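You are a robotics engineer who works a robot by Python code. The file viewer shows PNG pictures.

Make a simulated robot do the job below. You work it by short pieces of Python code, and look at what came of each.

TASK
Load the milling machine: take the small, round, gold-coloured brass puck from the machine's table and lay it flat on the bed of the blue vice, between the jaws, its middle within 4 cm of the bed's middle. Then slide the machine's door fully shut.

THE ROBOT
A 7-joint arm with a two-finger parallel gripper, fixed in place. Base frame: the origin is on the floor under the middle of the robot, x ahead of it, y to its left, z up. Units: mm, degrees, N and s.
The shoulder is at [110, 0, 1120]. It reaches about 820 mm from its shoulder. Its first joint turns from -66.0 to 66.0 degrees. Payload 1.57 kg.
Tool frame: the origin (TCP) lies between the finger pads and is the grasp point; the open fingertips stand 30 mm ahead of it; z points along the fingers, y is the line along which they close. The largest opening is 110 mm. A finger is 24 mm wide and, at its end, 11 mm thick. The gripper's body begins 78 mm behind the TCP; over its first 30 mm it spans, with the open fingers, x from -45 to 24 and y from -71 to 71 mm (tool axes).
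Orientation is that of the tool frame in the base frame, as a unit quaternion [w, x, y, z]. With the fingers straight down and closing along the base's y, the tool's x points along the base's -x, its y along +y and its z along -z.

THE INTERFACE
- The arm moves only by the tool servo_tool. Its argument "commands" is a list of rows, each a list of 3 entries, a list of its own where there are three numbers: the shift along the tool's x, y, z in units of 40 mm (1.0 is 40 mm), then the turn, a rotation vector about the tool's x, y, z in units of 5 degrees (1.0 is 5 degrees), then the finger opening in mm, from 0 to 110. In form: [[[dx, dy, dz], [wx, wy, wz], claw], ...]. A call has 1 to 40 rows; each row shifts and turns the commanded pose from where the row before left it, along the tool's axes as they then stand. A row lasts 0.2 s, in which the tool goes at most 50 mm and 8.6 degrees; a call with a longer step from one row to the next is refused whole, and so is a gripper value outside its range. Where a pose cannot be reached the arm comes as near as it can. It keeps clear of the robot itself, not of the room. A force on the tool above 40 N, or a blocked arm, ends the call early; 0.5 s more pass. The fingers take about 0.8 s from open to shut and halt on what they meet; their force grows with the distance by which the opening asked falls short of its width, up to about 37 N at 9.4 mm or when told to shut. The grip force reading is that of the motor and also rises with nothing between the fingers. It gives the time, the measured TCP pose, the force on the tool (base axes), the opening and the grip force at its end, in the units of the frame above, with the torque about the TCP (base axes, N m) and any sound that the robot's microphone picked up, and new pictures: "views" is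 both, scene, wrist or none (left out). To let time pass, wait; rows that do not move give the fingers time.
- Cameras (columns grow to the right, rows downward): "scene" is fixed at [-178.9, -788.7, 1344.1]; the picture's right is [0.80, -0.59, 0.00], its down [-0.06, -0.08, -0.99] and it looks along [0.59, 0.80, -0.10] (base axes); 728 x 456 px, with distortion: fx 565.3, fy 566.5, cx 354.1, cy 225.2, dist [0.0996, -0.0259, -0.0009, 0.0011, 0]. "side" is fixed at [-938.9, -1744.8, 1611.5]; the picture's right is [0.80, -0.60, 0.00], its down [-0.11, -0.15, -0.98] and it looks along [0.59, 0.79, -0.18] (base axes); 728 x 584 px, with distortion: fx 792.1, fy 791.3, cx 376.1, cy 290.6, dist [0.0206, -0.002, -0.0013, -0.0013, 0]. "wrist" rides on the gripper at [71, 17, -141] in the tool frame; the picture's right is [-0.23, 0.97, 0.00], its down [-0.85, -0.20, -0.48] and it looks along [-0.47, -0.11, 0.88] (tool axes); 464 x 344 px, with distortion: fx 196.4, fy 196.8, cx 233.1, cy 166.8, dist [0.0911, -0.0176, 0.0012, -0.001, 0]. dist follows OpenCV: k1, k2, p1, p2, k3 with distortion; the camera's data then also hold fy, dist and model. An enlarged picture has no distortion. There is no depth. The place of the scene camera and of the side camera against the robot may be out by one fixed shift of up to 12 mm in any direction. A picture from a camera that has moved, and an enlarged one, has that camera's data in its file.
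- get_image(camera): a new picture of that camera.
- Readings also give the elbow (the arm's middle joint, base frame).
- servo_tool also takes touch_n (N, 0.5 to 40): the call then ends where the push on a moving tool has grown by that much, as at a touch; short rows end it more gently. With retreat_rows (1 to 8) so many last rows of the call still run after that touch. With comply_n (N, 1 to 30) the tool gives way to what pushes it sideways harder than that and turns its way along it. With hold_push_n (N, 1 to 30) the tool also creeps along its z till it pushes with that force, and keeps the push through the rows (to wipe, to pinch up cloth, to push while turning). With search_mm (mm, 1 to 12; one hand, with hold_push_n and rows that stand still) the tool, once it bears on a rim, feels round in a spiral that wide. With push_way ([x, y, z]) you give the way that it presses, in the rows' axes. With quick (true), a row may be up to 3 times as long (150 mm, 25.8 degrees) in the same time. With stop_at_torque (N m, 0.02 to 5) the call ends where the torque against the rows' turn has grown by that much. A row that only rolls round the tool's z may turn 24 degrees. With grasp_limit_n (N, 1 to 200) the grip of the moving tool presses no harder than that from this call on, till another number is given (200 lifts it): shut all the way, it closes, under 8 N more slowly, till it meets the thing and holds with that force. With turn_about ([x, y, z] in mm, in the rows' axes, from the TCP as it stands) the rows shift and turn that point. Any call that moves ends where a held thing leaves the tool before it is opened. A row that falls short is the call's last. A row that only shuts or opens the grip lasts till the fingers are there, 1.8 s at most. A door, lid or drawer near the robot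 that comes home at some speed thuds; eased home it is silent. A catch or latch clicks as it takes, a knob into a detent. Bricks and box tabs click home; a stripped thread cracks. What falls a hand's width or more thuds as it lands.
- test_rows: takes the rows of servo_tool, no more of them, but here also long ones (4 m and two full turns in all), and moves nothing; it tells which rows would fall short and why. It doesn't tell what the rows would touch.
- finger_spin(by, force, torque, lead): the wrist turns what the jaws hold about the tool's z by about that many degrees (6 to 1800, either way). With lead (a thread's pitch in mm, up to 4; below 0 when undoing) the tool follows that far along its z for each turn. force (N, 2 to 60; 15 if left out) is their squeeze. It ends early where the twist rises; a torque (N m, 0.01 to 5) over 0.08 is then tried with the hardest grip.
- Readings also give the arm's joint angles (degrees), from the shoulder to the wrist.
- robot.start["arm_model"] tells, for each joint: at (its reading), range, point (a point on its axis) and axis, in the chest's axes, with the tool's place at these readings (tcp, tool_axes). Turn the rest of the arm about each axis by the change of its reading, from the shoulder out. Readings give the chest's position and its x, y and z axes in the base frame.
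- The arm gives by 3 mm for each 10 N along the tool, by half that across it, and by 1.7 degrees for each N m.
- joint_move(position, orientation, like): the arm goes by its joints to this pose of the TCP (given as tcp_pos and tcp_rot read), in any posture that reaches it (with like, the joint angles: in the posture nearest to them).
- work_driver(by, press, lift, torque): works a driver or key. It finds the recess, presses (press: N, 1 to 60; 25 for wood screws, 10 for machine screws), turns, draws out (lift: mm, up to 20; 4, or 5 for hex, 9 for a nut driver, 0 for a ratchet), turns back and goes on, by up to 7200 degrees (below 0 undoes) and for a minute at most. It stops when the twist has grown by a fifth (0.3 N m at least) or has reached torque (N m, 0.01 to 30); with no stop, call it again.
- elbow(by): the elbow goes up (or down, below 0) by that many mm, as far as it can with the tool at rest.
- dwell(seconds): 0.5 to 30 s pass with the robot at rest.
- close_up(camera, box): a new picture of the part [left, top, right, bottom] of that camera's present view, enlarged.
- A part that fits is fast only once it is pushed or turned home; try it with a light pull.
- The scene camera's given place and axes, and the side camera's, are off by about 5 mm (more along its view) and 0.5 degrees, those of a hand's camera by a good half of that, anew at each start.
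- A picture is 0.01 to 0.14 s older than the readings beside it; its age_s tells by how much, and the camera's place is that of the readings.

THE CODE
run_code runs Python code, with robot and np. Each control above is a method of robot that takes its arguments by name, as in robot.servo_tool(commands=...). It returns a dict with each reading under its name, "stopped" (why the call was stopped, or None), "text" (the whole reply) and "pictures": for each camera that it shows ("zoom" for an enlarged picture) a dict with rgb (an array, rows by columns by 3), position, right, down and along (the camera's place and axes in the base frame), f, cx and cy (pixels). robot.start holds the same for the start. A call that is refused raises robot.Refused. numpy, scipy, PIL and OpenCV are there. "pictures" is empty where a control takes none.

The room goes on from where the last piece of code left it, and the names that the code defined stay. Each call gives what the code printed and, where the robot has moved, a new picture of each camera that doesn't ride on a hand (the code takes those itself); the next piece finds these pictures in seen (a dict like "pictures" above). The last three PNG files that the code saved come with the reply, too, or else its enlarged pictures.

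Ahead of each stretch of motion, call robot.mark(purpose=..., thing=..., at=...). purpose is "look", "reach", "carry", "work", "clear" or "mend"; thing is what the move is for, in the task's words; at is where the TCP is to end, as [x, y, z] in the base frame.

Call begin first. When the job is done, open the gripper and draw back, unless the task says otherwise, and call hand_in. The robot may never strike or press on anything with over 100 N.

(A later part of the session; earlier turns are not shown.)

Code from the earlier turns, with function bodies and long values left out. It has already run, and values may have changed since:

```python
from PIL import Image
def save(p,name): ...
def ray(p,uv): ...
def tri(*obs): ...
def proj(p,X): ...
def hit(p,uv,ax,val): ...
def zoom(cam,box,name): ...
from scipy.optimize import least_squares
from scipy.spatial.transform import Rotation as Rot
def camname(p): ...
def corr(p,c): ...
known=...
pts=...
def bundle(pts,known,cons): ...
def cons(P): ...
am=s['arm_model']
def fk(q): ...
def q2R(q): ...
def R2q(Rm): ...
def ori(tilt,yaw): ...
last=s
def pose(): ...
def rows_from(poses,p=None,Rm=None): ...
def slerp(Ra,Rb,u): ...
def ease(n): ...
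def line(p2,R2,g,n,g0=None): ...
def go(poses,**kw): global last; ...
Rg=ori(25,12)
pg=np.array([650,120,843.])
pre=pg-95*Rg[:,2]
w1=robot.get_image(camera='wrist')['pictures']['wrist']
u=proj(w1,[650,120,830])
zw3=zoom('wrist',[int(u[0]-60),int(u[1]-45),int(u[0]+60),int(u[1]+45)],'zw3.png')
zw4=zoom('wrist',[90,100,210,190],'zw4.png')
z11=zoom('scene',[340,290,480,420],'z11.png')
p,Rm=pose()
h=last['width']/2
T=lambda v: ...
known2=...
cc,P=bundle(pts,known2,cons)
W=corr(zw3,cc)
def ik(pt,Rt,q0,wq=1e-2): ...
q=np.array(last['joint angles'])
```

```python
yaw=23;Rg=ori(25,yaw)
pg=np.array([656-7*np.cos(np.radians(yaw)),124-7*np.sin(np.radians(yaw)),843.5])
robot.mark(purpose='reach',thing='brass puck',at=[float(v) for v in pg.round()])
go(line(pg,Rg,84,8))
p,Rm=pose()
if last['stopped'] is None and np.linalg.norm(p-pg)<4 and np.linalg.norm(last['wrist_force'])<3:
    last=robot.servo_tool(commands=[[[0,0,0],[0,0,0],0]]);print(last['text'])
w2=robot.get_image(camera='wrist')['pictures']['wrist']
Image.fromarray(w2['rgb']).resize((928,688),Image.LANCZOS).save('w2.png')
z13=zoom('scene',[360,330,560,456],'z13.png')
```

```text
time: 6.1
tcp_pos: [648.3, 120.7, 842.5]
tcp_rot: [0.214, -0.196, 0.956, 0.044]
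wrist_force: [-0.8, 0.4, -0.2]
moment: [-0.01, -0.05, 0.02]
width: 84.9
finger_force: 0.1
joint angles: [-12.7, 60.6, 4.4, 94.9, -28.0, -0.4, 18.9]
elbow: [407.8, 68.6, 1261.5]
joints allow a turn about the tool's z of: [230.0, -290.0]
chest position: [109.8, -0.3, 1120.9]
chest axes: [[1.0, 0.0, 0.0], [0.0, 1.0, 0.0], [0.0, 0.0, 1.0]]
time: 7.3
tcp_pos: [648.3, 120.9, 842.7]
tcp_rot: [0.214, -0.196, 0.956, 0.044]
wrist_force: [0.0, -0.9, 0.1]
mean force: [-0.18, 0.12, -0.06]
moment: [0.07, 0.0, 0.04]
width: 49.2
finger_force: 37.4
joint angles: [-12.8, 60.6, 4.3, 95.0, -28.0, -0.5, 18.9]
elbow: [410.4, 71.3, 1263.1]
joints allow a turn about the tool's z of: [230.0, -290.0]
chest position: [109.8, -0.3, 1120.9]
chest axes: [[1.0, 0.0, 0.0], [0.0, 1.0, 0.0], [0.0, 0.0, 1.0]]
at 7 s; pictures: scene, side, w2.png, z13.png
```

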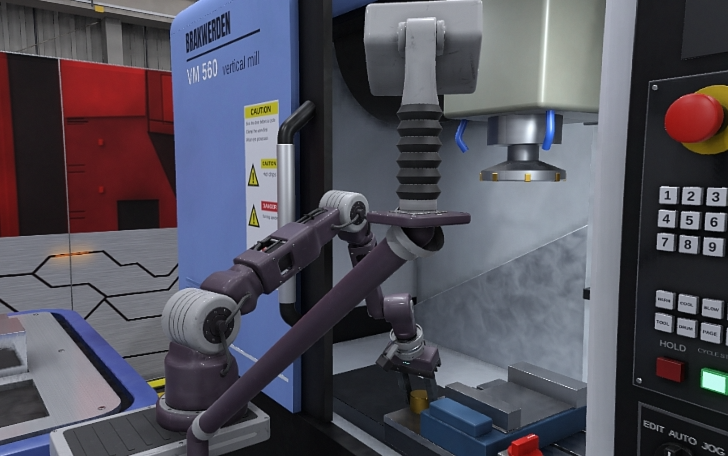

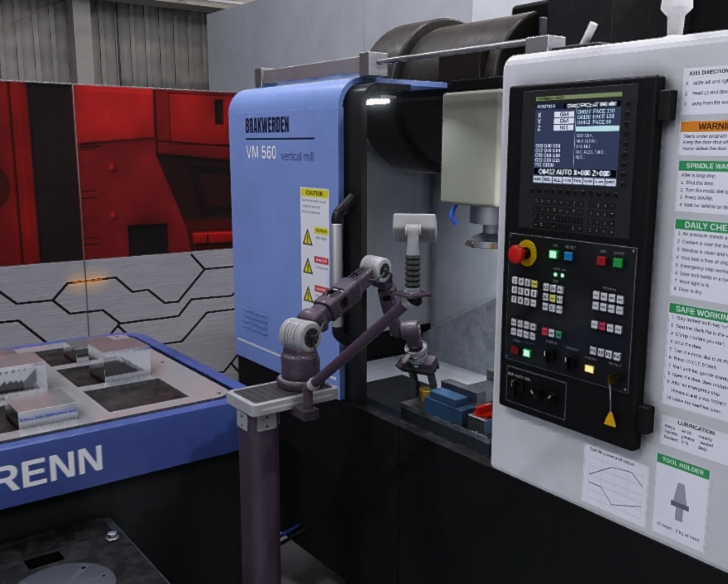

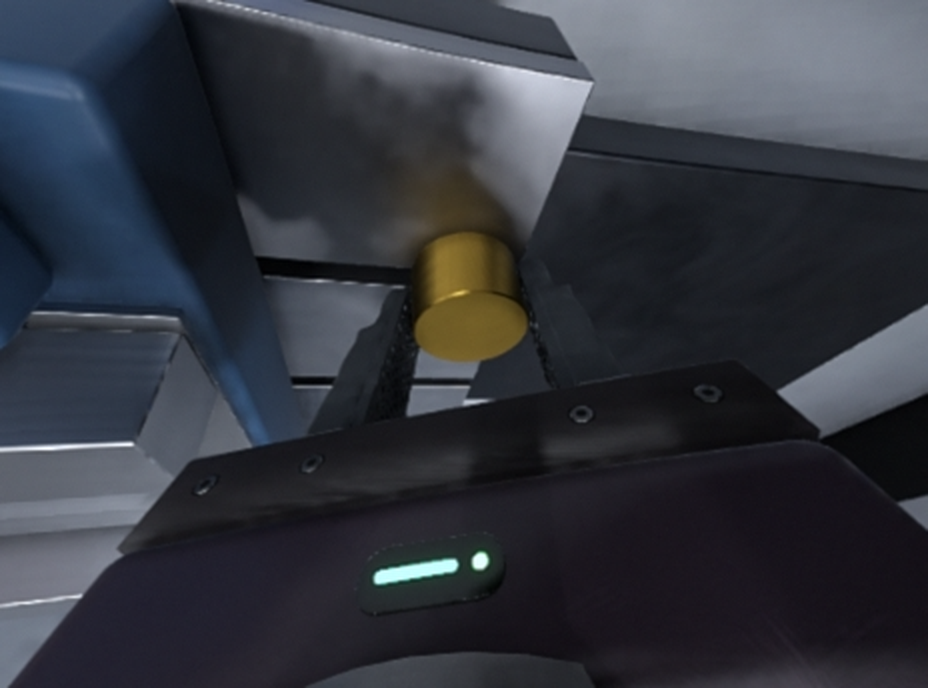

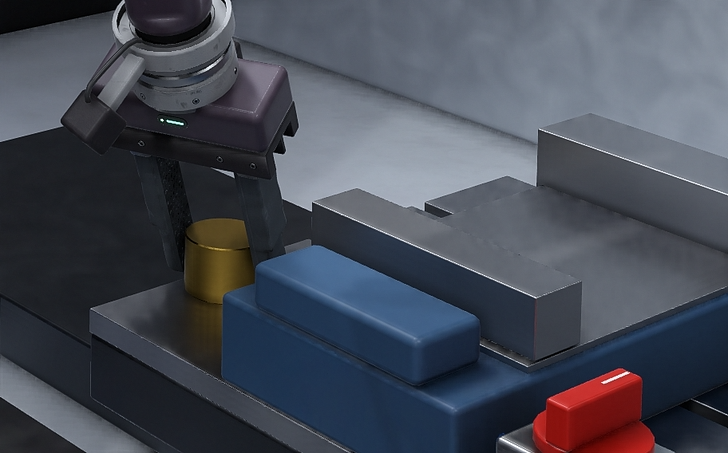

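```python
from scipy.interpolate import PchipInterpolator
def curve(way,R2,g,n,g0=None,r0=0,r1=1):
    p,Rm=pose();Wp=np.array([p]+[np.array(w,float) for w in way]);g0=g if g0 is None else g0
    sl=np.concatenate([[0],np.cumsum(np.linalg.norm(np.diff(Wp,axis=0),axis=1))]);f=PchipInterpolator(sl/sl[-1],Wp)
    out=[]
    for u in ease(n):
        k=np.clip((u-r0)/(r1-r0),0,1);out.append((f(u),slerp(Rm,R2,k),g0+(g-g0)*k))
    return out
Rp=ori(25,3)
ps=curve([[649,121,900],[668,105,952],[712,40,964],[739,-32,950],[745,-50,910]],Rp,0,16,r0=.2,r1=.9)
t=robot.test_rows(commands=rows_from(ps));print(t['text'])
robot.mark(purpose='carry',thing='brass puck',at=[745,-50,897])
go(ps)
w3=robot.get_image(camera='wrist')['pictures']['wrist']
Image.fromarray(w3['rgb']).resize((928,688),Image.LANCZOS).save('w3.png')
z14=zoom('scene',[430,320,600,430],'z14.png')
```

```text
every row is in reach
time: 11.0
tcp_pos: [745.9, -50.7, 909.9]
tcp_rot: [0.214, -0.025, 0.976, 0.004]
wrist_force: [0.2, 0.6, -5.6]
moment: [-0.01, 0.04, 0.02]
width: 49.2
finger_force: 37.2
joint angles: [10.0, 64.8, 20.0, 63.9, -29.8, 30.5, 14.8]
elbow: [422.1, -45.1, 1238.5]
joints allow a turn about the tool's z of: [200.0, -210.0]
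chest position: [109.9, -0.3, 1120.9]
chest axes: [[1.0, 0.0, -0.0001], [0.0, 1.0, 0.0], [0.0001, 0.0, 1.0]]
at 11 s; pictures: scene, side, w3.png, z14.png
```

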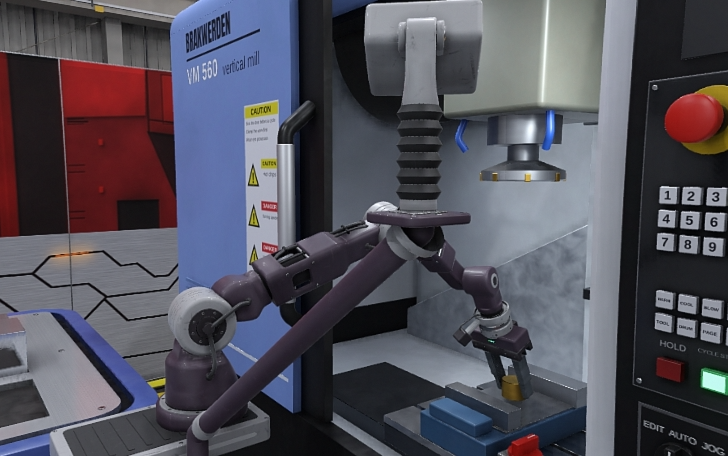

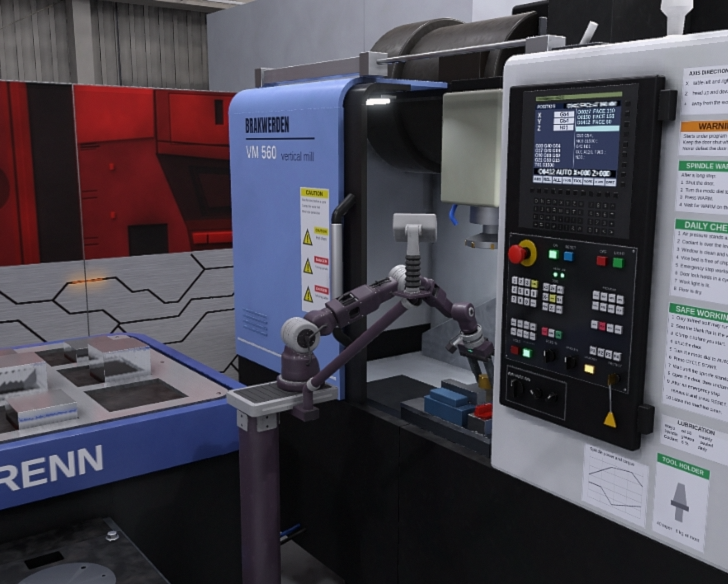

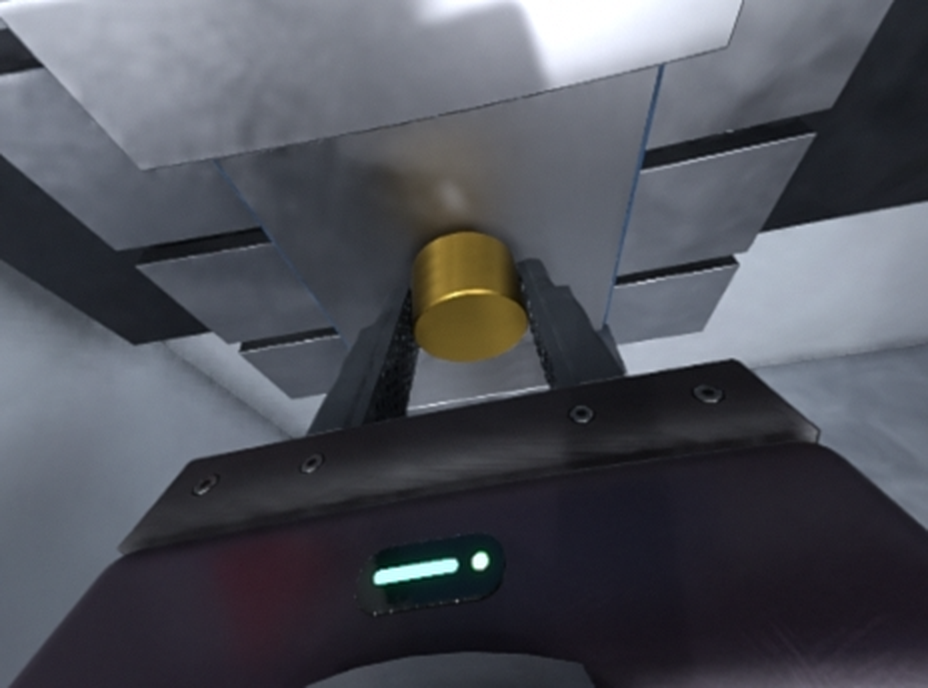

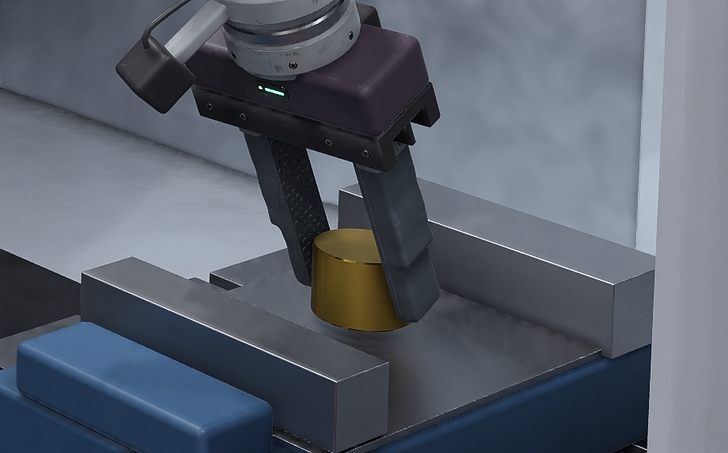

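```python
W3=corr(w3,cc)
print('bed edges',[hit(W3,(u/2,v/2),2,860) for u,v in[(222,163),(340,335),(657,67),(607,322)]],'jaw',[hit(W3,(u/2,v/2),2,895) for u,v in[(142,169),(727,46)]])
p,Rm=pose()
go([(p+[0,0,-d],Rm,0) for d in(4,8,10,12,14,16,18,20)],touch_n=4)
z15=zoom('scene',[470,350,560,410],'z15.png')
```

```text
bed edges [array([ 690.8, -127.6,  860. ]), array([ 799.8, -129.9,  860. ]), array([689. ,  30.4, 860. ]), array([832.8,  34.1, 860. ])] jaw [array([ 672.4, -128.1,  895. ]), array([672.1,  30.6, 895. ])]
time: 13.0
tcp_pos: [746.8, -50.1, 898.1]
tcp_rot: [0.214, -0.025, 0.976, 0.004]
wrist_force: [0.3, 0.0, -5.8]
moment: [-0.02, 0.06, 0.0]
width: 49.2
finger_force: 37.1
joint angles: [9.7, 66.2, 19.5, 63.3, -29.9, 29.5, 14.9]
elbow: [425.1, -44.1, 1232.3]
joints allow a turn about the tool's z of: [200.0, -210.0]
chest position: [109.9, -0.3, 1120.9]
chest axes: [[1.0, 0.0, -0.0001], [0.0, 1.0, 0.0], [0.0001, 0.0, 1.0]]
stopped in row 7: the force on the tool changed by as much as was asked; the commanded pose now lies on the row's line, as far along as the tool got
at 13 s; pictures: scene, side, z15.png
```

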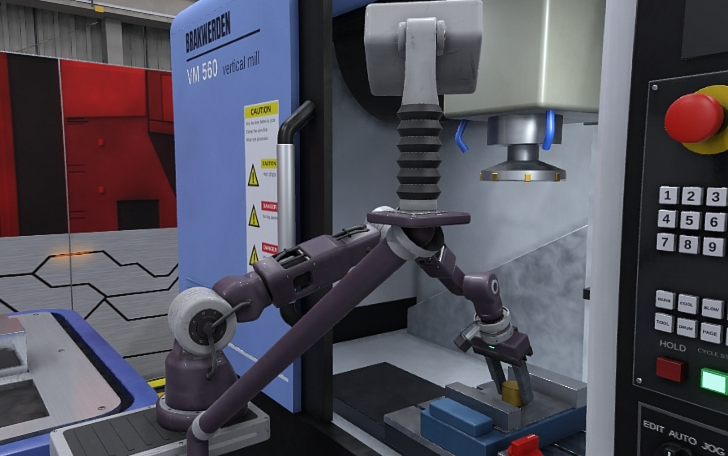

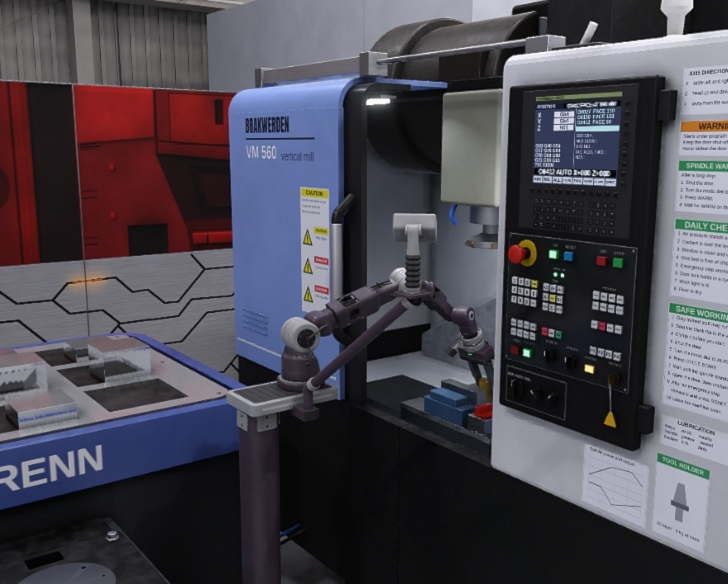

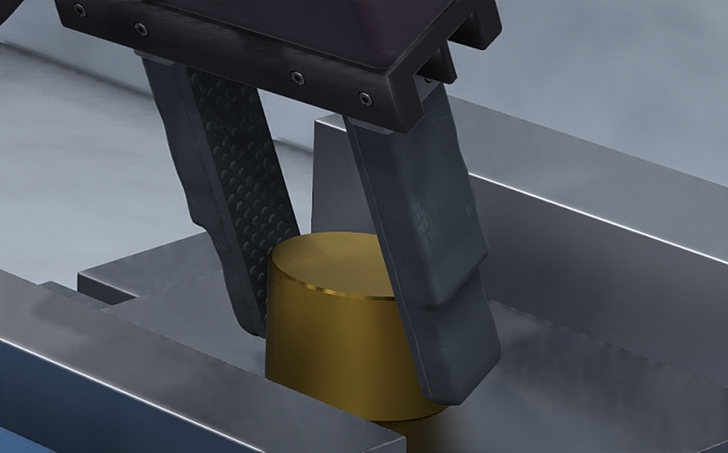

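```python
q_now=np.array(last['joint angles']);p,Rm=pose()
lo=np.array(am['range'])[:,0];hi=np.array(am['range'])[:,1]
for tilt in(55,65,75):
  for z in(1200,1260,1320):
    Rd=ori(tilt,0)
    way=[([700,-50,985],ori(27,3),80),([520,-30,1080],ori(35,0),80),([330,30,z-30],ori(tilt-8,0),80),([283,130,z],Rd,80),([290,186,z],Rd,80),([345,186,z],Rd,80)]+[([345,y,z],Rd,0) for y in(90,0,-100,-200,-300,-420)]+[([280,-400,z],Rd,80)]
    t=robot.test_rows(commands=rows_from(way))
    q=q_now.copy();pa,Ra=p,Rm;Q=[];em=0
    for pb,Rb,g in way:
        for u in(.34,.67,1):
            q,e=ik(pa+(np.array(pb)-pa)*u,slerp(Ra,Rb,u),q);em=max(em,e)
        Q.append(q);pa,Ra=np.array(pb,float),Rb
    Q=np.array(Q)
    print(tilt,z,t['text'][:300],'| err',round(em,1),'margin',np.minimum(Q-lo,hi-Q).min(0).round(),'\n   grasp',Q[5].round(),'end',Q[-2].round())
```

```text
55 1200 would fall short: row 3, 4, 5, 6, 7, 8, 9, 13 (row 3: joint 1, 3 at its end (1 is at the shoulder); short by 55.0 mm and 3.0 degrees; no clear posture reaches the last pose from here; it does with the tool turned by [-6.0, 11.0, -9.0] degrees about the base axes) | err 0.0 margin [  8.  18.  60.   0. 125.  60. 120.] 
   grasp [ 38. -57.  61. 128.  39.  35.  10.] end [-56. -52. -87.  87. -14.  51. -47.]
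55 1260 would fall short: row 3, 4, 5, 6, 7, 8, 9, 12, 13 (row 3: joint 1, 3 at its end (1 is at the shoulder); short by 81.0 mm and 3.0 degrees; another posture of the arm reaches the last pose) | err 0.0 margin [  5.  21.  82.   7. 126.  45. 117.] 
   grasp [ 18. -40.  60. 125.  -8.  35.  54.] end [-59. -61. -65.  81. -38.  66. -26.]
55 1320 would fall short: row 12, 13 (row 12: the arm would meet the robot's body; short by 86.0 mm and 0.0 degrees; no clear posture reaches the last pose from here; it does with the tool turned by [-17.0, 0.0, -25.0] degrees about the base axes) | err 0.0 margin [  0.  29.  81.  15. 131.  37. 119.] 
   grasp [ 13. -35.  55. 113. -13.  48.  52.] end [-64. -54. -66.  65. -33.  76. -29.]
65 1200 would fall short: row 3, 4, 5, 6, 7, 8, 9, 12, 13 (row 3: joint 1, 3, 4 at its end (1 is at the shoulder); short by 64.0 mm and 6.0 degrees; no clear posture reaches the last pose from here; it does with the tool turned by [-13.0, 0.0, -27.0] degrees about the base axes) | err 7.9 margin [ 0.  0. 95.  0. 78.  8. 51.] 
   grasp [ 48. -76.  50. 131.  65.  44. -15.] end [  64.   35.  -37.   78.   84.   93. -110.]
65 1260 would fall short: row 3, 4, 5, 6, 7, 8, 9, 10, 12, 13 (row 3: joint 1, 3 at its end (1 is at the shoulder); short by 91.0 mm and 8.0 degrees; no clear posture reaches the last pose from here; it does with the tool turned by [-6.0, 0.0, -14.0] degrees about the base axes) | err 0.0 margin [ 10.  19.  79.   1. 135.  56. 135.] 
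   grasp [ 29. -55.  59. 128.  18.  27.  30.] end [-54. -62. -68.  86. -29.  54. -34.]
65 1320 would fall short: row 3, 4, 5, 6, 7, 8, 9, 10, 12, 13 (row 3: joint 1, 3 at its end (1 is at the shoulder); short by 120.0 mm and 9.0 degrees; no clear posture reaches the last pose from here; it does with the tool turned by [-4.0, -11.0, -10.0] degrees about the base axes) | err 0.0 margin [  4.  19.  90.  12. 126.  45. 122.] 
   grasp [ 20. -45.  55. 120.  -7.  35.  49.] end [-60. -63. -57.  76. -38.  66. -26.]
75 1200 would fall short: row 3, 4, 5, 6, 7, 8, 9, 10, 11, 12, 13 (row 3: joint 1, 4 at its end (1 is at the shoulder); short by 97.0 mm and 15.0 degrees; no clear posture reaches the last pose from here; it does with the tool turned by [-8.0, 0.0, -29.0] degrees about the base axes) | err 117.2 margin [ 0.  0. 83.  0. 52. 27.  0.] 
   grasp [-56.   2.  31. 136.  97. -78. -43.] end [ -54.  -84.  -64.  111.   99.  -37. -172.]
75 1260 would fall short: row 3, 4, 5, 6, 7, 8, 9, 10, 12, 13 (row 3: joint 1, 3 at its end (1 is at the shoulder); short by 98.0 mm and 12.0 degrees; no clear posture reaches the last pose from here; it does with the tool turned by [-3.0, 11.0, -10.0] degrees about the base axes) | err 0.0 margin [ 14.   2.  65.   0. 106.  65. 110.] 
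   grasp [ 43. -73.  48. 129.  58.  34.  -9.] end [-50. -57. -82.  87.   1.  45. -60.]
75 1320 would fall short: row 3, 4, 5, 6, 7, 8, 9, 10, 12 (row 3: joint 1, 3 at its end (1 is at the shoulder); short by 129.0 mm and 15.0 degrees; another posture of the arm reaches the last pose) | err 0.0 margin [  8.  13.  90.   4. 129.  55. 130.] 
   grasp [ 27. -56.  56. 126.   4.  23.  41.] end [-56. -68. -57.  84. -35.  55. -28.]
at 13 s; pictures: scene, side
```

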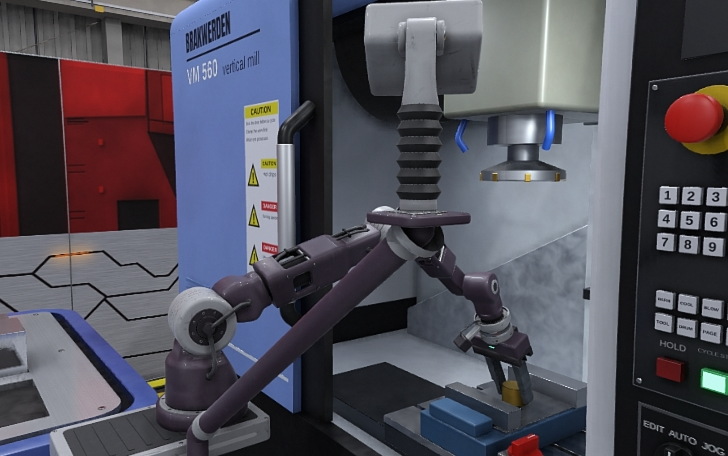

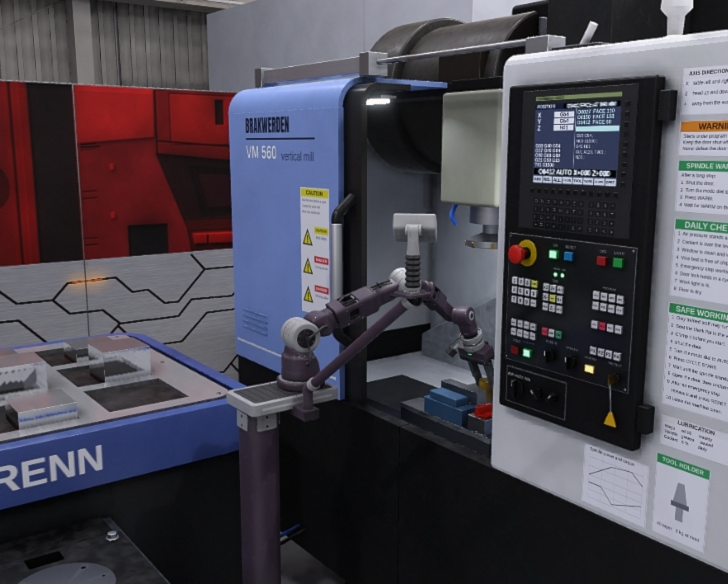

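```python
def plan(tilt,z,y0,y1,yend=-425,off=8):
    Ra=ori(tilt,y0);Rb=ori(tilt,y1)
    f=lambda yw:np.array([np.cos(np.radians(yw)),np.sin(np.radians(yw)),0])
    H=np.array([355,186,z]);g=H-off*f(y0);pr=H-62*f(y0)
    way=[([700,-50,985],ori(27,3),80),([520,-30,1100],ori(30,0),80),([340,30,z-30],ori(tilt-15,y0*.5),80),([285,130,z],ori(tilt-3,y0),80),(pr,Ra,80),(g,Ra,80)]
    for y in(90,0,-100,-200,-300,yend):
        yw=y0+(y1-y0)*(186-y)/(186-yend);way.append((np.array([355,y,z])-off*f(yw),ori(tilt,yw),0))
    way.append((np.array([355,-400,z])-75*f(y1),Rb,80))
    return way
for tilt in(48,55):
  for z in(1230,1280,1330):
    for y0,y1 in((0,0),(-12,-12),(-22,-22),(-30,-30),(10,-30)):
        t=robot.test_rows(commands=rows_from(plan(tilt,z,y0,y1)));print(tilt,z,y0,y1,t['text'][:150])
```

```text
48 1230 0 0 would fall short: row 12, 13 (row 12: the arm would meet the robot's body; short by 66.0 mm and 0.0 degrees; no clear posture reaches the last pose fr
48 1230 -12 -12 would fall short: row 12, 13 (row 12: the arm would meet the robot's body; short by 23.0 mm and 0.0 degrees; another posture of the arm reaches the la
48 1230 -22 -22 every row is in reach
48 1230 -30 -30 every row is in reach
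48 1230 10 -30 every row is in reach
48 1280 0 0 would fall short: row 12, 13 (row 12: the arm would meet the robot's body; short by 88.0 mm and 0.0 degrees; no clear posture reaches the last pose fr
48 1280 -12 -12 would fall short: row 12, 13 (row 12: the arm would meet the robot's body; short by 44.0 mm and 0.0 degrees; no clear posture reaches the last pose fr
48 1280 -22 -22 would fall short: row 12 (row 12: the arm would meet the robot's body; short by 4.0 mm and 0.0 degrees; another posture of the arm reaches the last po
48 1280 -30 -30 every row is in reach
48 1280 10 -30 every row is in reach
48 1330 0 0 would fall short: row 12, 13 (row 12: the arm would meet the robot's body; short by 51.0 mm and 0.0 degrees; no clear posture reaches the last pose fr
48 1330 -12 -12 would fall short: row 12, 13 (row 12: the arm would meet the robot's body; short by 12.0 mm and 0.0 degrees; no clear posture reaches the last pose fr
48 1330 -22 -22 every row is in reach
48 1330 -30 -30 every row is in reach
48 1330 10 -30 every row is in reach
55 1230 0 0 would fall short: row 12, 13 (row 12: the arm would meet the robot's body; short by 21.0 mm and 0.0 degrees; no clear posture reaches the last pose fr
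55 1230 -12 -12 every row is in reach
55 1230 -22 -22 every row is in reach
55 1230 -30 -30 every row is in reach
55 1230 10 -30 every row is in reach
55 1280 0 0 would fall short: row 12, 13 (row 12: the arm would meet the robot's body; short by 92.0 mm and 0.0 degrees; no clear posture reaches the last pose fr
55 1280 -12 -12 would fall short: row 12, 13 (row 12: the arm would meet the robot's body; short by 48.0 mm and 0.0 degrees; no clear posture reaches the last pose fr
55 1280 -22 -22 every row is in reach
55 1280 -30 -30 every row is in reach
55 1280 10 -30 every row is in reach
55 1330 0 0 would fall short: row 12, 13 (row 12: the arm would meet the robot's body; short by 87.0 mm and 0.0 degrees; no clear posture reaches the last pose fr
55 1330 -12 -12 would fall short: row 12, 13 (row 12: the arm would meet the robot's body; short by 43.0 mm and 0.0 degrees; no clear posture reaches the last pose fr
55 1330 -22 -22 would fall short: row 13 (row 13: the arm would meet the robot's body; short by 73.0 mm and 0.0 degrees; another posture of the arm reaches the last p
55 1330 -30 -30 every row is in reach
55 1330 10 -30 every row is in reach
at 13 s; pictures: scene, side
```

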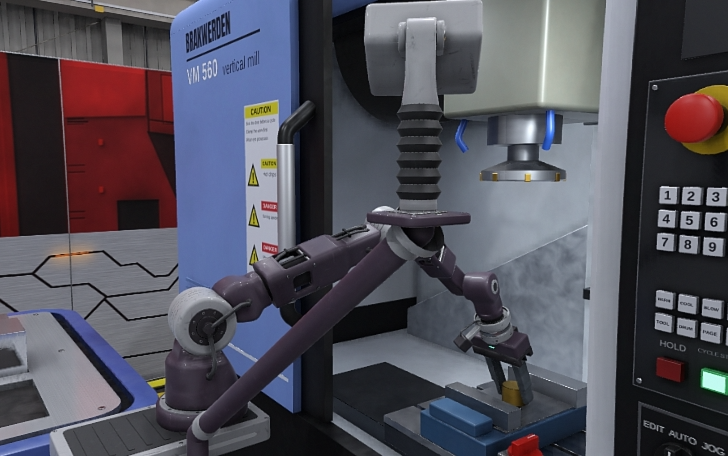

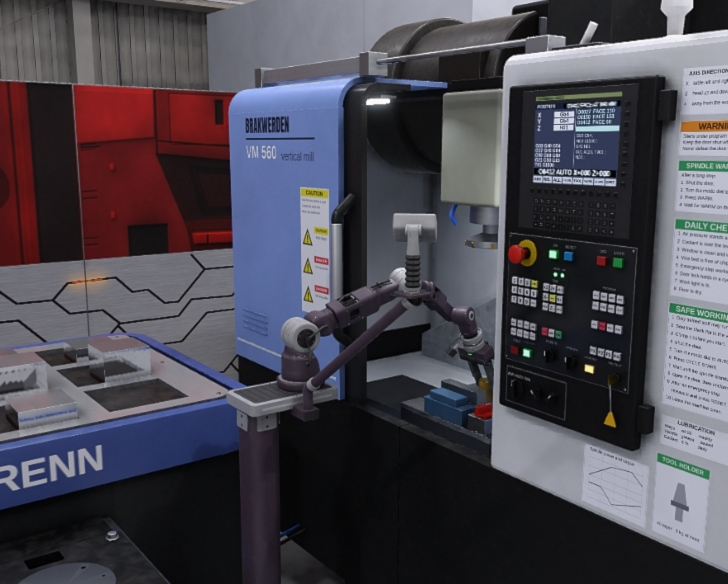

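```python
p,Rm=pose()
robot.mark(purpose='clear',thing='brass puck',at=[700,-50,975])
go([(p+[0,0,-1.2],Rm,0),(p+[0,0,-1.2],Rm,72)])
if last['width']>65:
    go(line([700,-50,975],Rm,72,5))
w4=robot.get_image(camera='wrist')['pictures']['wrist']
Image.fromarray(w4['rgb']).resize((928,688),Image.LANCZOS).save('w4.png')
z16=zoom('scene',[430,330,600,436],'z16.png')
```

```text
time: 13.8
tcp_pos: [748.3, -50.3, 897.9]
tcp_rot: [0.215, -0.025, 0.976, 0.004]
wrist_force: [-0.8, 0.1, 0.5]
moment: [0.01, 0.02, 0.0]
width: 72.4
finger_force: 0.0
joint angles: [9.7, 66.4, 19.4, 63.2, -29.9, 29.5, 14.9]
elbow: [425.1, -44.1, 1232.3]
joints allow a turn about the tool's z of: [200.0, -210.0]
chest position: [109.8, -0.3, 1120.9]
chest axes: [[1.0, 0.0, 0.0], [0.0, 1.0, 0.0], [0.0, 0.0, 1.0]]
time: 15.2
tcp_pos: [697.1, -52.2, 974.5]
tcp_rot: [0.215, -0.025, 0.976, 0.004]
wrist_force: [0.6, 0.3, 0.5]
moment: [-0.02, 0.0, 0.03]
width: 72.4
finger_force: 0.0
joint angles: [11.3, 50.2, 18.0, 81.0, -25.8, 27.2, 15.1]
elbow: [381.3, -48.1, 1315.1]
joints allow a turn about the tool's z of: [210.0, -220.0]
chest position: [109.8, -0.3, 1120.9]
chest axes: [[1.0, 0.0, 0.0], [0.0, 1.0, 0.0], [0.0, 0.0, 1.0]]
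at 15 s; pictures: scene, side, w4.png, z16.png
```

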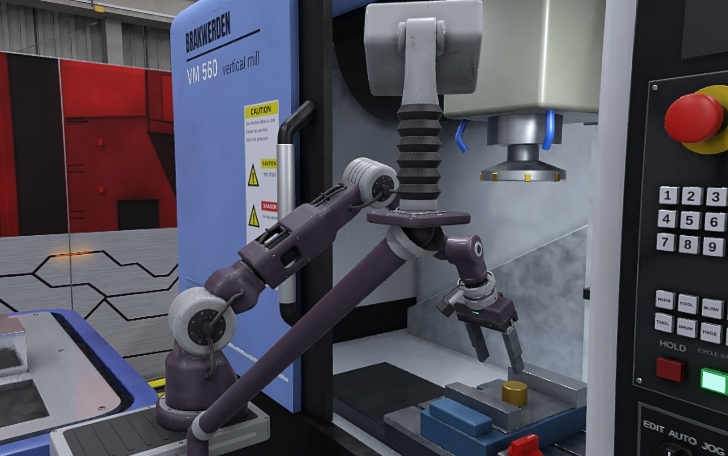

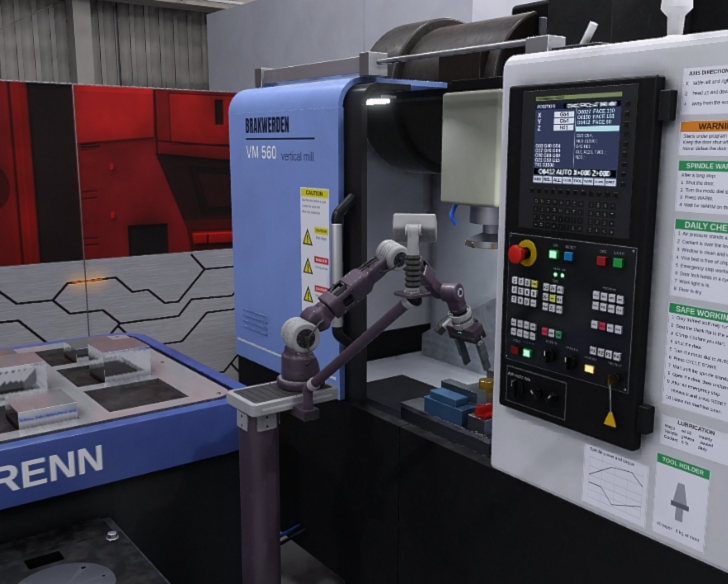

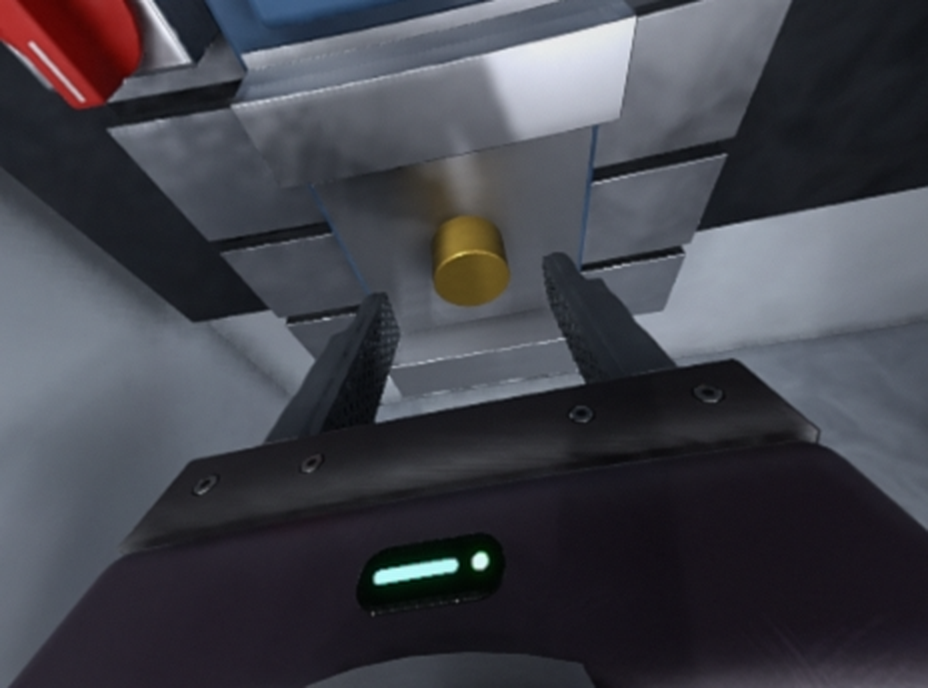

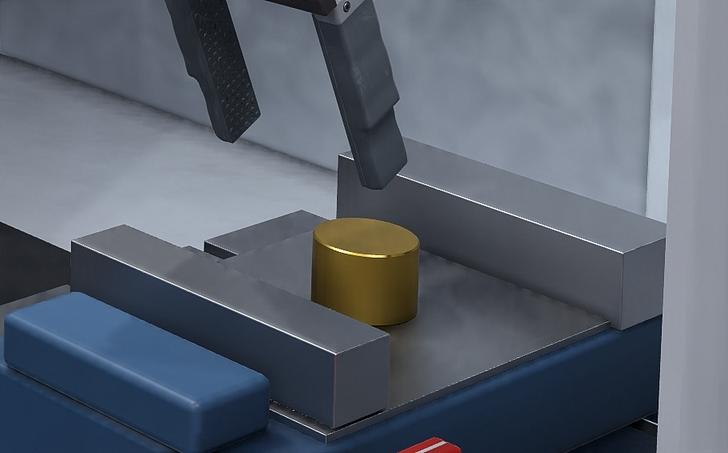

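```python
print('puck',tri((corr(w4,cc),(472/2,279/2)),(corr(z16,cc),(366,237))))
def hand_pts(g):
    pts_=[]
    for sg in(1,-1):
        for zz in np.linspace(-78,30,10):
            for xx in(-12,0,12):
                for yy in(g/2,g/2+(11 if zz>0 else 16)): pts_.append([xx,sg*yy,zz])
    for xx in(-45,24):
        for yy in np.linspace(-71,71,15):
            for zz in(-78,-108): pts_.append([xx,yy,zz])
    return np.array(pts_)
def clr(p,Rm,g,H=(355,186)):
    X=p+hand_pts(g)@Rm.T
    d=np.hypot(X[:,0]-H[0],X[:,1]-H[1])-17
    box=lambda x0,x1,y0,y1:np.hypot(np.maximum(0,np.maximum(x0-X[:,0],X[:,0]-x1)),np.maximum(0,np.maximum(y0-X[:,1],X[:,1]-y1))).min()
    return np.round([d.min(),box(421,445,H[1]-31,900),box(390,420,232,900),box(390,450,-900,-426)])
def spline(keys,g,n):
    # keys: x,y,z,tilt,yaw
    K=np.array(keys,float);sl=np.concatenate([[0],np.cumsum(np.linalg.norm(np.diff(K*[1,1,1,3,3],axis=0),axis=1))]);f=PchipInterpolator(sl/sl[-1],K)
    return [(f(u)[:3],ori(*f(u)[3:]),g) for u in ease(n)]
p,Rm=pose();zh=1240
ps=spline([list(p)+[25,3],[610,-42,1045,26,4],[480,-15,1130,30,6],[345,50,1210,42,5],[287,135,1240,52,-4],[286,197,1244,55,-14]],72,22)
Rd=ori(55,-22);fd=np.array([np.cos(np.radians(-22)),np.sin(np.radians(-22)),0])
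gp=np.array([355,186,zh])-6*fd
rest=[(gp,Rd,72)]+[(gp+[0,-d,0],Rd,0) for d in(100,200,300,400,500,610)]+[(gp+[0,-585,0]-70*fd,Rd,72)]
print(robot.test_rows(commands=rows_from(ps+rest))['text'])
q=np.array(last['joint angles'])
for a,b,g in ps+rest[:1]:
    q,e=ik(a,b,q);print(a.round(),clr(a,b,g),q.round(),fk(q)[2][3].round())
for u in(.25,.5,.75): print(clr(ps[-1][0]+(gp-ps[-1][0])*u,slerp(ps[-1][1],Rd,u),72))
print(clr(gp+[0,-585,0],Rd,72,(355,-399)))
rr=rows_from(ps);print(max(np.linalg.norm(r[0])*40 for r in rr),max(np.linalg.norm(r[1])*5 for r in rr))
```

```text
puck (array([756.6, -48.5, 893.2]), [0.2, 0.2])
every row is in reach
[691. -52. 979.] [298. 224. 295. 349.] [ 12.  49.  18.  83. -25.  26.  15.] [ 376.  -46. 1324.]
[677. -50. 992.] [286. 212. 285. 343.] [ 12.  45.  18.  87. -25.  25.  15.] [ 364.  -45. 1339.]
[ 655.  -48. 1010.] [266. 194. 268. 334.] [ 12.  40.  18.  94. -24.  24.  15.] [ 343.  -43. 1361.]
[ 630.  -45. 1030.] [243. 174. 251. 327.] [ 13.  35.  18. 100. -22.  22.  15.] [ 319.  -40. 1383.]
[ 604.  -41. 1049.] [221. 156. 235. 322.] [ 14.  29.  19. 105. -21.  22.  14.] [ 292.  -37. 1402.]
[ 578.  -37. 1068.] [199. 139. 220. 319.] [ 15.  23.  21. 111. -19.  21.  13.] [ 264.  -33. 1419.]
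[ 551.  -32. 1085.] [177. 126. 207. 319.] [ 18.  18.  23. 115. -16.  21.  11.] [ 233.  -28. 1434.]
[ 524.  -26. 1103.] [157. 117. 196. 322.] [ 20.  12.  25. 120. -11.  22.   7.] [ 201.  -21. 1445.]
[ 497.  -20. 1119.] [138. 110. 188. 328.] [ 22.   6.  27. 123.  -5.  23.   3.] [ 168.  -10. 1453.]
[ 471.  -12. 1136.] [123.  98. 178. 335.] [ 22.  -1.  27. 125.   2.  25.  -2.] [ 134.    3. 1458.]
[ 444.   -3. 1152.] [110.  88. 166. 344.] [ 20.  -7.  25. 128.   7.  27.  -6.] [  96.   17. 1458.]
[ 417.    7. 1168.] [ 98.  80. 155. 358.] [ 18. -15.  24. 130.  11.  29.  -7.] [  55.   29. 1453.]
[ 391.   20. 1184.] [ 81.  81. 143. 373.] [ 16. -22.  23. 132.  13.  32.  -6.] [  13.   39. 1442.]
[ 367.   34. 1198.] [ 66.  78. 136. 389.] [ 15. -29.  25. 134.  15.  34.  -4.] [ -25.   48. 1426.]
[ 345.   50. 1210.] [ 59.  76. 133. 407.] [ 15. -36.  27. 134.  16.  37.  -1.] [ -59.   57. 1408.]
[ 324.   69. 1221.] [ 51.  79. 120. 431.] [ 16. -43.  31. 134.  18.  40.   3.] [ -90.   71. 1383.]
[ 304.   94. 1230.] [ 33.  89. 107. 462.] [ 19. -50.  36. 132.  20.  44.   9.] [-117.   93. 1353.]
[ 290.  120. 1238.] [ 21.  99.  95. 495.] [ 22. -57.  42. 129.  22.  48.  15.] [-133.  119. 1323.]
[ 287.  147. 1241.] [ 16.  99.  79. 526.] [ 27. -61.  48. 125.  24.  51.  21.] [-134.  148. 1302.]
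[ 286.  173. 1243.] [ 19.  96.  67. 553.] [ 33. -64.  52. 119.  25.  56.  27.] [-128.  177. 1283.]
[ 286.  190. 1244.] [ 27.  94.  63. 569.] [ 36. -66.  55. 115.  26.  59.  31.] [-121.  195. 1271.]
[ 286.  197. 1244.] [ 32.  93.  62. 576.] [ 37. -67.  56. 113.  26.  61.  33.] [-118.  202. 1266.]
[ 349.  188. 1240.] [ 19.  25.   9. 560.] [ 52. -65.  62. 109.  27.  57.  35.] [ -57.  248. 1277.]
[ 20.  76.  45. 571.]
[ 14.  59.  28. 567.]
[ 16.  42.  14. 563.]
[ 19.  25. 536.  25.]
33.32824597321927 4.345018679087013
at 15 s; pictures: scene, side
```

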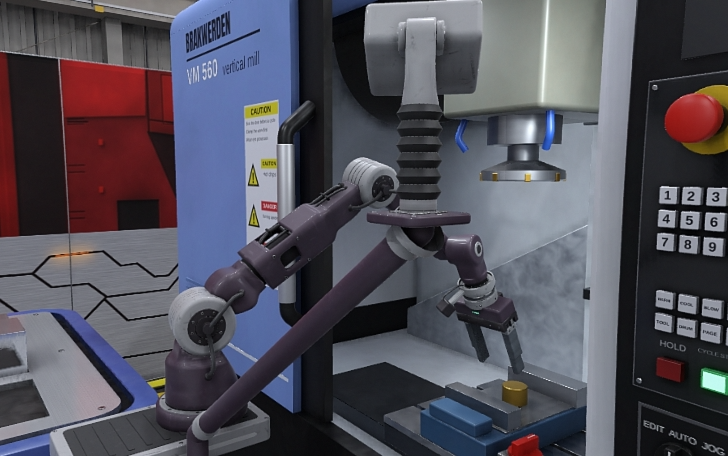

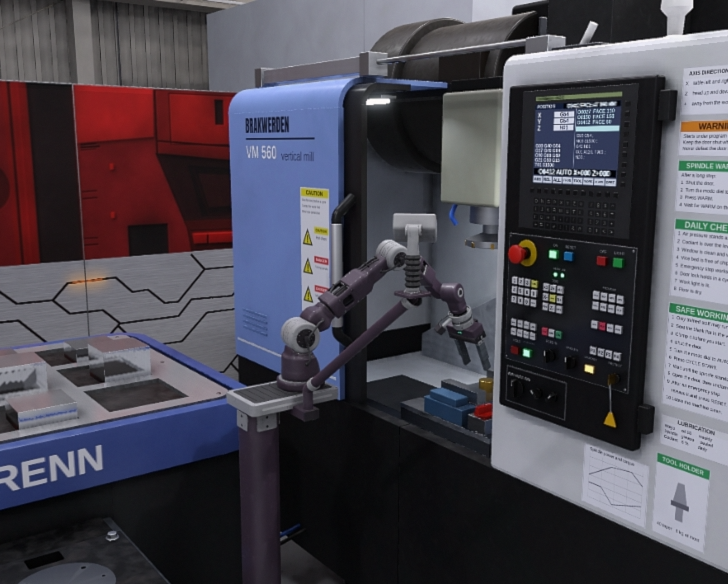

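```python
robot.mark(purpose='reach',thing="machine's door handle",at=[float(v) for v in gp.round()])
go(ps)
w5=robot.get_image(camera='wrist')['pictures']['wrist']
Image.fromarray(w5['rgb']).resize((928,688),Image.LANCZOS).save('w5.png')
z17=zoom('scene',[170,130,370,330],'z17.png')
```

```text
time: 20.0
tcp_pos: [287.5, 197.7, 1243.2]
tcp_rot: [0.459, 0.107, 0.88, -0.057]
wrist_force: [0.6, 0.2, 0.3]
moment: [0.03, 0.02, 0.02]
width: 72.4
finger_force: 0.2
joint angles: [39.3, -68.7, 54.4, 112.7, 28.1, 62.2, 30.0]
elbow: [-114.2, 209.8, 1257.6]
joints allow a turn about the tool's z of: [170.0, -290.0]
chest position: [109.8, -0.3, 1120.9]
chest axes: [[1.0, 0.0, 0.0], [0.0, 1.0, 0.0], [0.0, 0.0, 1.0]]
at 20 s; pictures: scene, side, w5.png, z17.png
```

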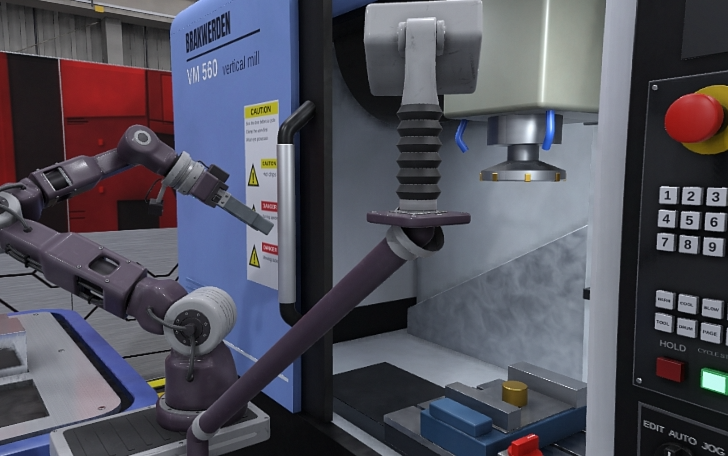

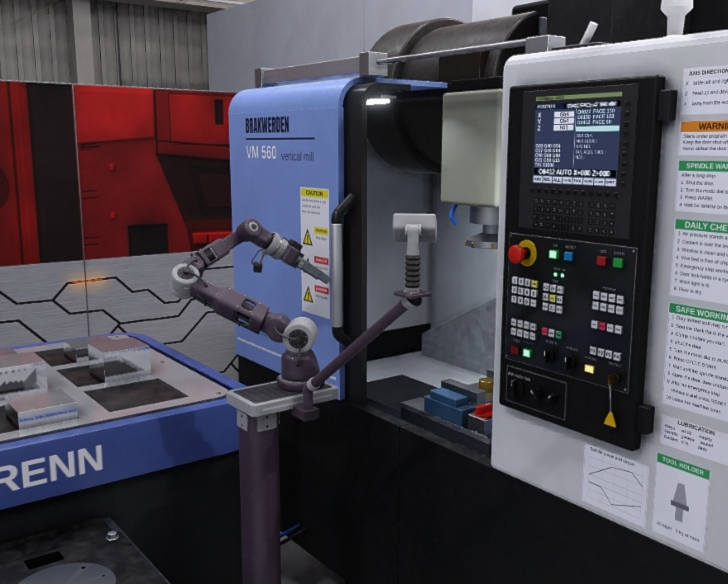

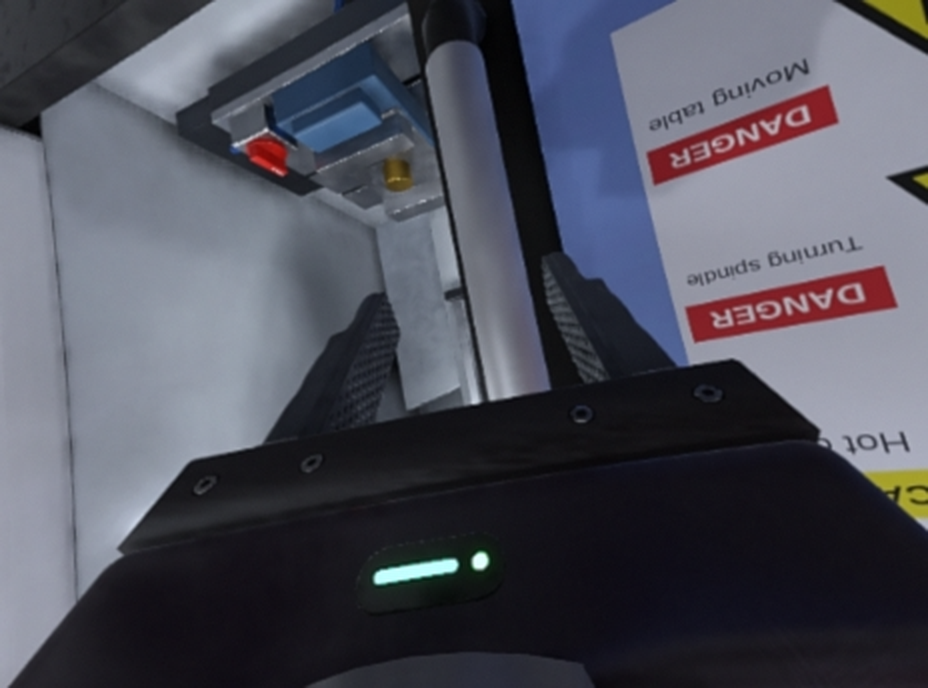

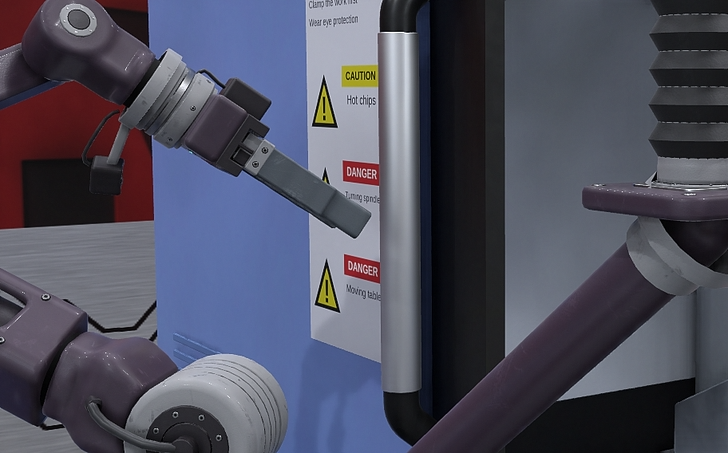

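```python
W5=corr(w5,cc);Z17=corr(z17,cc)
def az(p,uv):
    o,d=ray(p,uv);return np.arctan2(d[1],d[0])
aL=[az(W5,(u/2,v/2)) for u,v in[(486,62),(512,200),(550,385)]];aR=[az(W5,(u/2,v/2)) for u,v in[(427,72),(450,200),(488,398)]]
print(np.degrees(aL),np.degrees(aR))
a1=(np.mean(aL)+np.mean(aR))/2;a2=(az(Z17,(380,230))+az(Z17,(420,230)))/2
o1,o2=W5['position'][:2],Z17['position'][:2]
d1=np.array([np.cos(a1),np.sin(a1)]);d2=np.array([np.cos(a2),np.sin(a2)])
tt=np.linalg.solve(np.array([d1,-d2]).T,o2-o1);Hxy=o1+tt[0]*d1;print('handle',Hxy,'dia',2*tt[0]*np.sin((np.mean(aL)-np.mean(aR))/2))
print('label corner',tri((W5,(829/2,86/2)),(Z17,(344,274))),tri((W5,(884/2,267/2)),(Z17,(343,181))))
print('blue edge',hit(W5,(530/2,100/2),0,391),hit(W5,(555/2,220/2),0,391))
print('white edge',[hit(W5,(u/2,v/2),0,x) for u,v in[(45,150),(75,560)] for x in(422,445)])
```

```text
[-9.6259341  -9.81353399 -9.8873142 ] [-18.69136836 -18.88856527 -18.846018  ]
handle [359.76144917 195.27414855] dia 36.155383585541365
label corner (array([ 394.6,  372.6, 1152.5]), [0.8, 0.8]) (array([ 394.6,  372.1, 1246.3]), [1.6, 1.6])
blue edge [ 391.   232.1 1094.4] [ 391.   232.3 1175.9]
white edge [array([ 422. , -339.1,  897.6]), array([ 445. , -386.8,  867.8]), array([ 422. , -338.7, 1371.3]), array([ 445. , -386.4, 1379.8])]
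at 20 s; pictures: none, as the robot has not moved
```

```python
yw=-20;zh=1232
Rd=ori(55,yw);fd=np.array([np.cos(np.radians(yw)),np.sin(np.radians(yw)),0])
gp=np.array([359.5,195,zh])-8*fd
ps=line(gp,Rd,58,6,72)
for a,b,g in ps: print(a.round(),round(g),clr(a,b,g,Hxy))
rest=[(gp+[0,-d,0],Rd,0) for d in(100,200,300,400,500,620)]+[(gp+[0,-590,0]-70*fd,Rd,72)]
t=robot.test_rows(commands=rows_from(ps+rest));print(t['text'])
if 'every row' in t['text']:
    robot.mark(purpose='reach',thing="machine's door handle",at=[float(v) for v in gp.round()])
    go(ps)
    w6=robot.get_image(camera='wrist')['pictures']['wrist']
    Image.fromarray(w6['rgb']).resize((928,688),Image.LANCZOS).save('w6.png')
    if last['stopped'] is None and np.linalg.norm(last['wrist_force'])<3:
        last=robot.servo_tool(commands=[[[0,0,0],[0,0,0],0]]);print(last['text'])
    w7=robot.get_image(camera='wrist')['pictures']['wrist']
    Image.fromarray(w7['rgb']).resize((928,688),Image.LANCZOS).save('w7.png')
    z18=zoom('scene',[220,170,350,280],'z18.png')
```

```text
[ 292.  198. 1242.] 71 [ 24.  87.  56. 576.]
[ 303.  198. 1241.] 69 [ 15.  76.  45. 576.]
[ 320.  198. 1238.] 65 [  7.  58.  28. 575.]
[ 337.  198. 1235.] 61 [  9.  41.  11. 575.]
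[ 348.  198. 1233.] 59 [ 11.  30.   7. 576.]
[ 352.  198. 1232.] 58 [ 12.  26.   5. 576.]
every row is in reach
time: 21.7
tcp_pos: [350.4, 197.5, 1231.1]
tcp_rot: [0.455, 0.154, 0.874, -0.078]
wrist_force: [0.5, 0.1, 0.2]
moment: [-0.01, -0.02, -0.01]
width: 57.9
finger_force: 0.2
joint angles: [52.5, -66.7, 61.3, 109.6, 31.1, 57.4, 31.1]
elbow: [-56.3, 255.3, 1267.1]
joints allow a turn about the tool's z of: [150.0, -290.0]
chest position: [109.8, -0.3, 1120.9]
chest axes: [[1.0, 0.0, 0.0], [0.0, 1.0, 0.0], [0.0, 0.0, 1.0]]
time: 22.9
tcp_pos: [350.5, 197.0, 1231.1]
tcp_rot: [0.454, 0.155, 0.874, -0.08]
wrist_force: [-1.4, -3.2, 0.0]
mean force: [-0.94, -1.35, -0.12]
moment: [0.05, 0.32, 0.0]
width: 34.7
finger_force: 37.3
joint angles: [52.6, -66.7, 61.3, 109.6, 31.1, 57.5, 31.1]
elbow: [-56.3, 255.3, 1267.1]
joints allow a turn about the tool's z of: [150.0, -290.0]
chest position: [109.7, -0.4, 1120.9]
chest axes: [[1.0, 0.0, 0.0001], [0.0, 1.0, 0.0001], [-0.0001, -0.0001, 1.0]]
at 23 s; pictures: scene, side, w6.png, w7.png, z18.png
```

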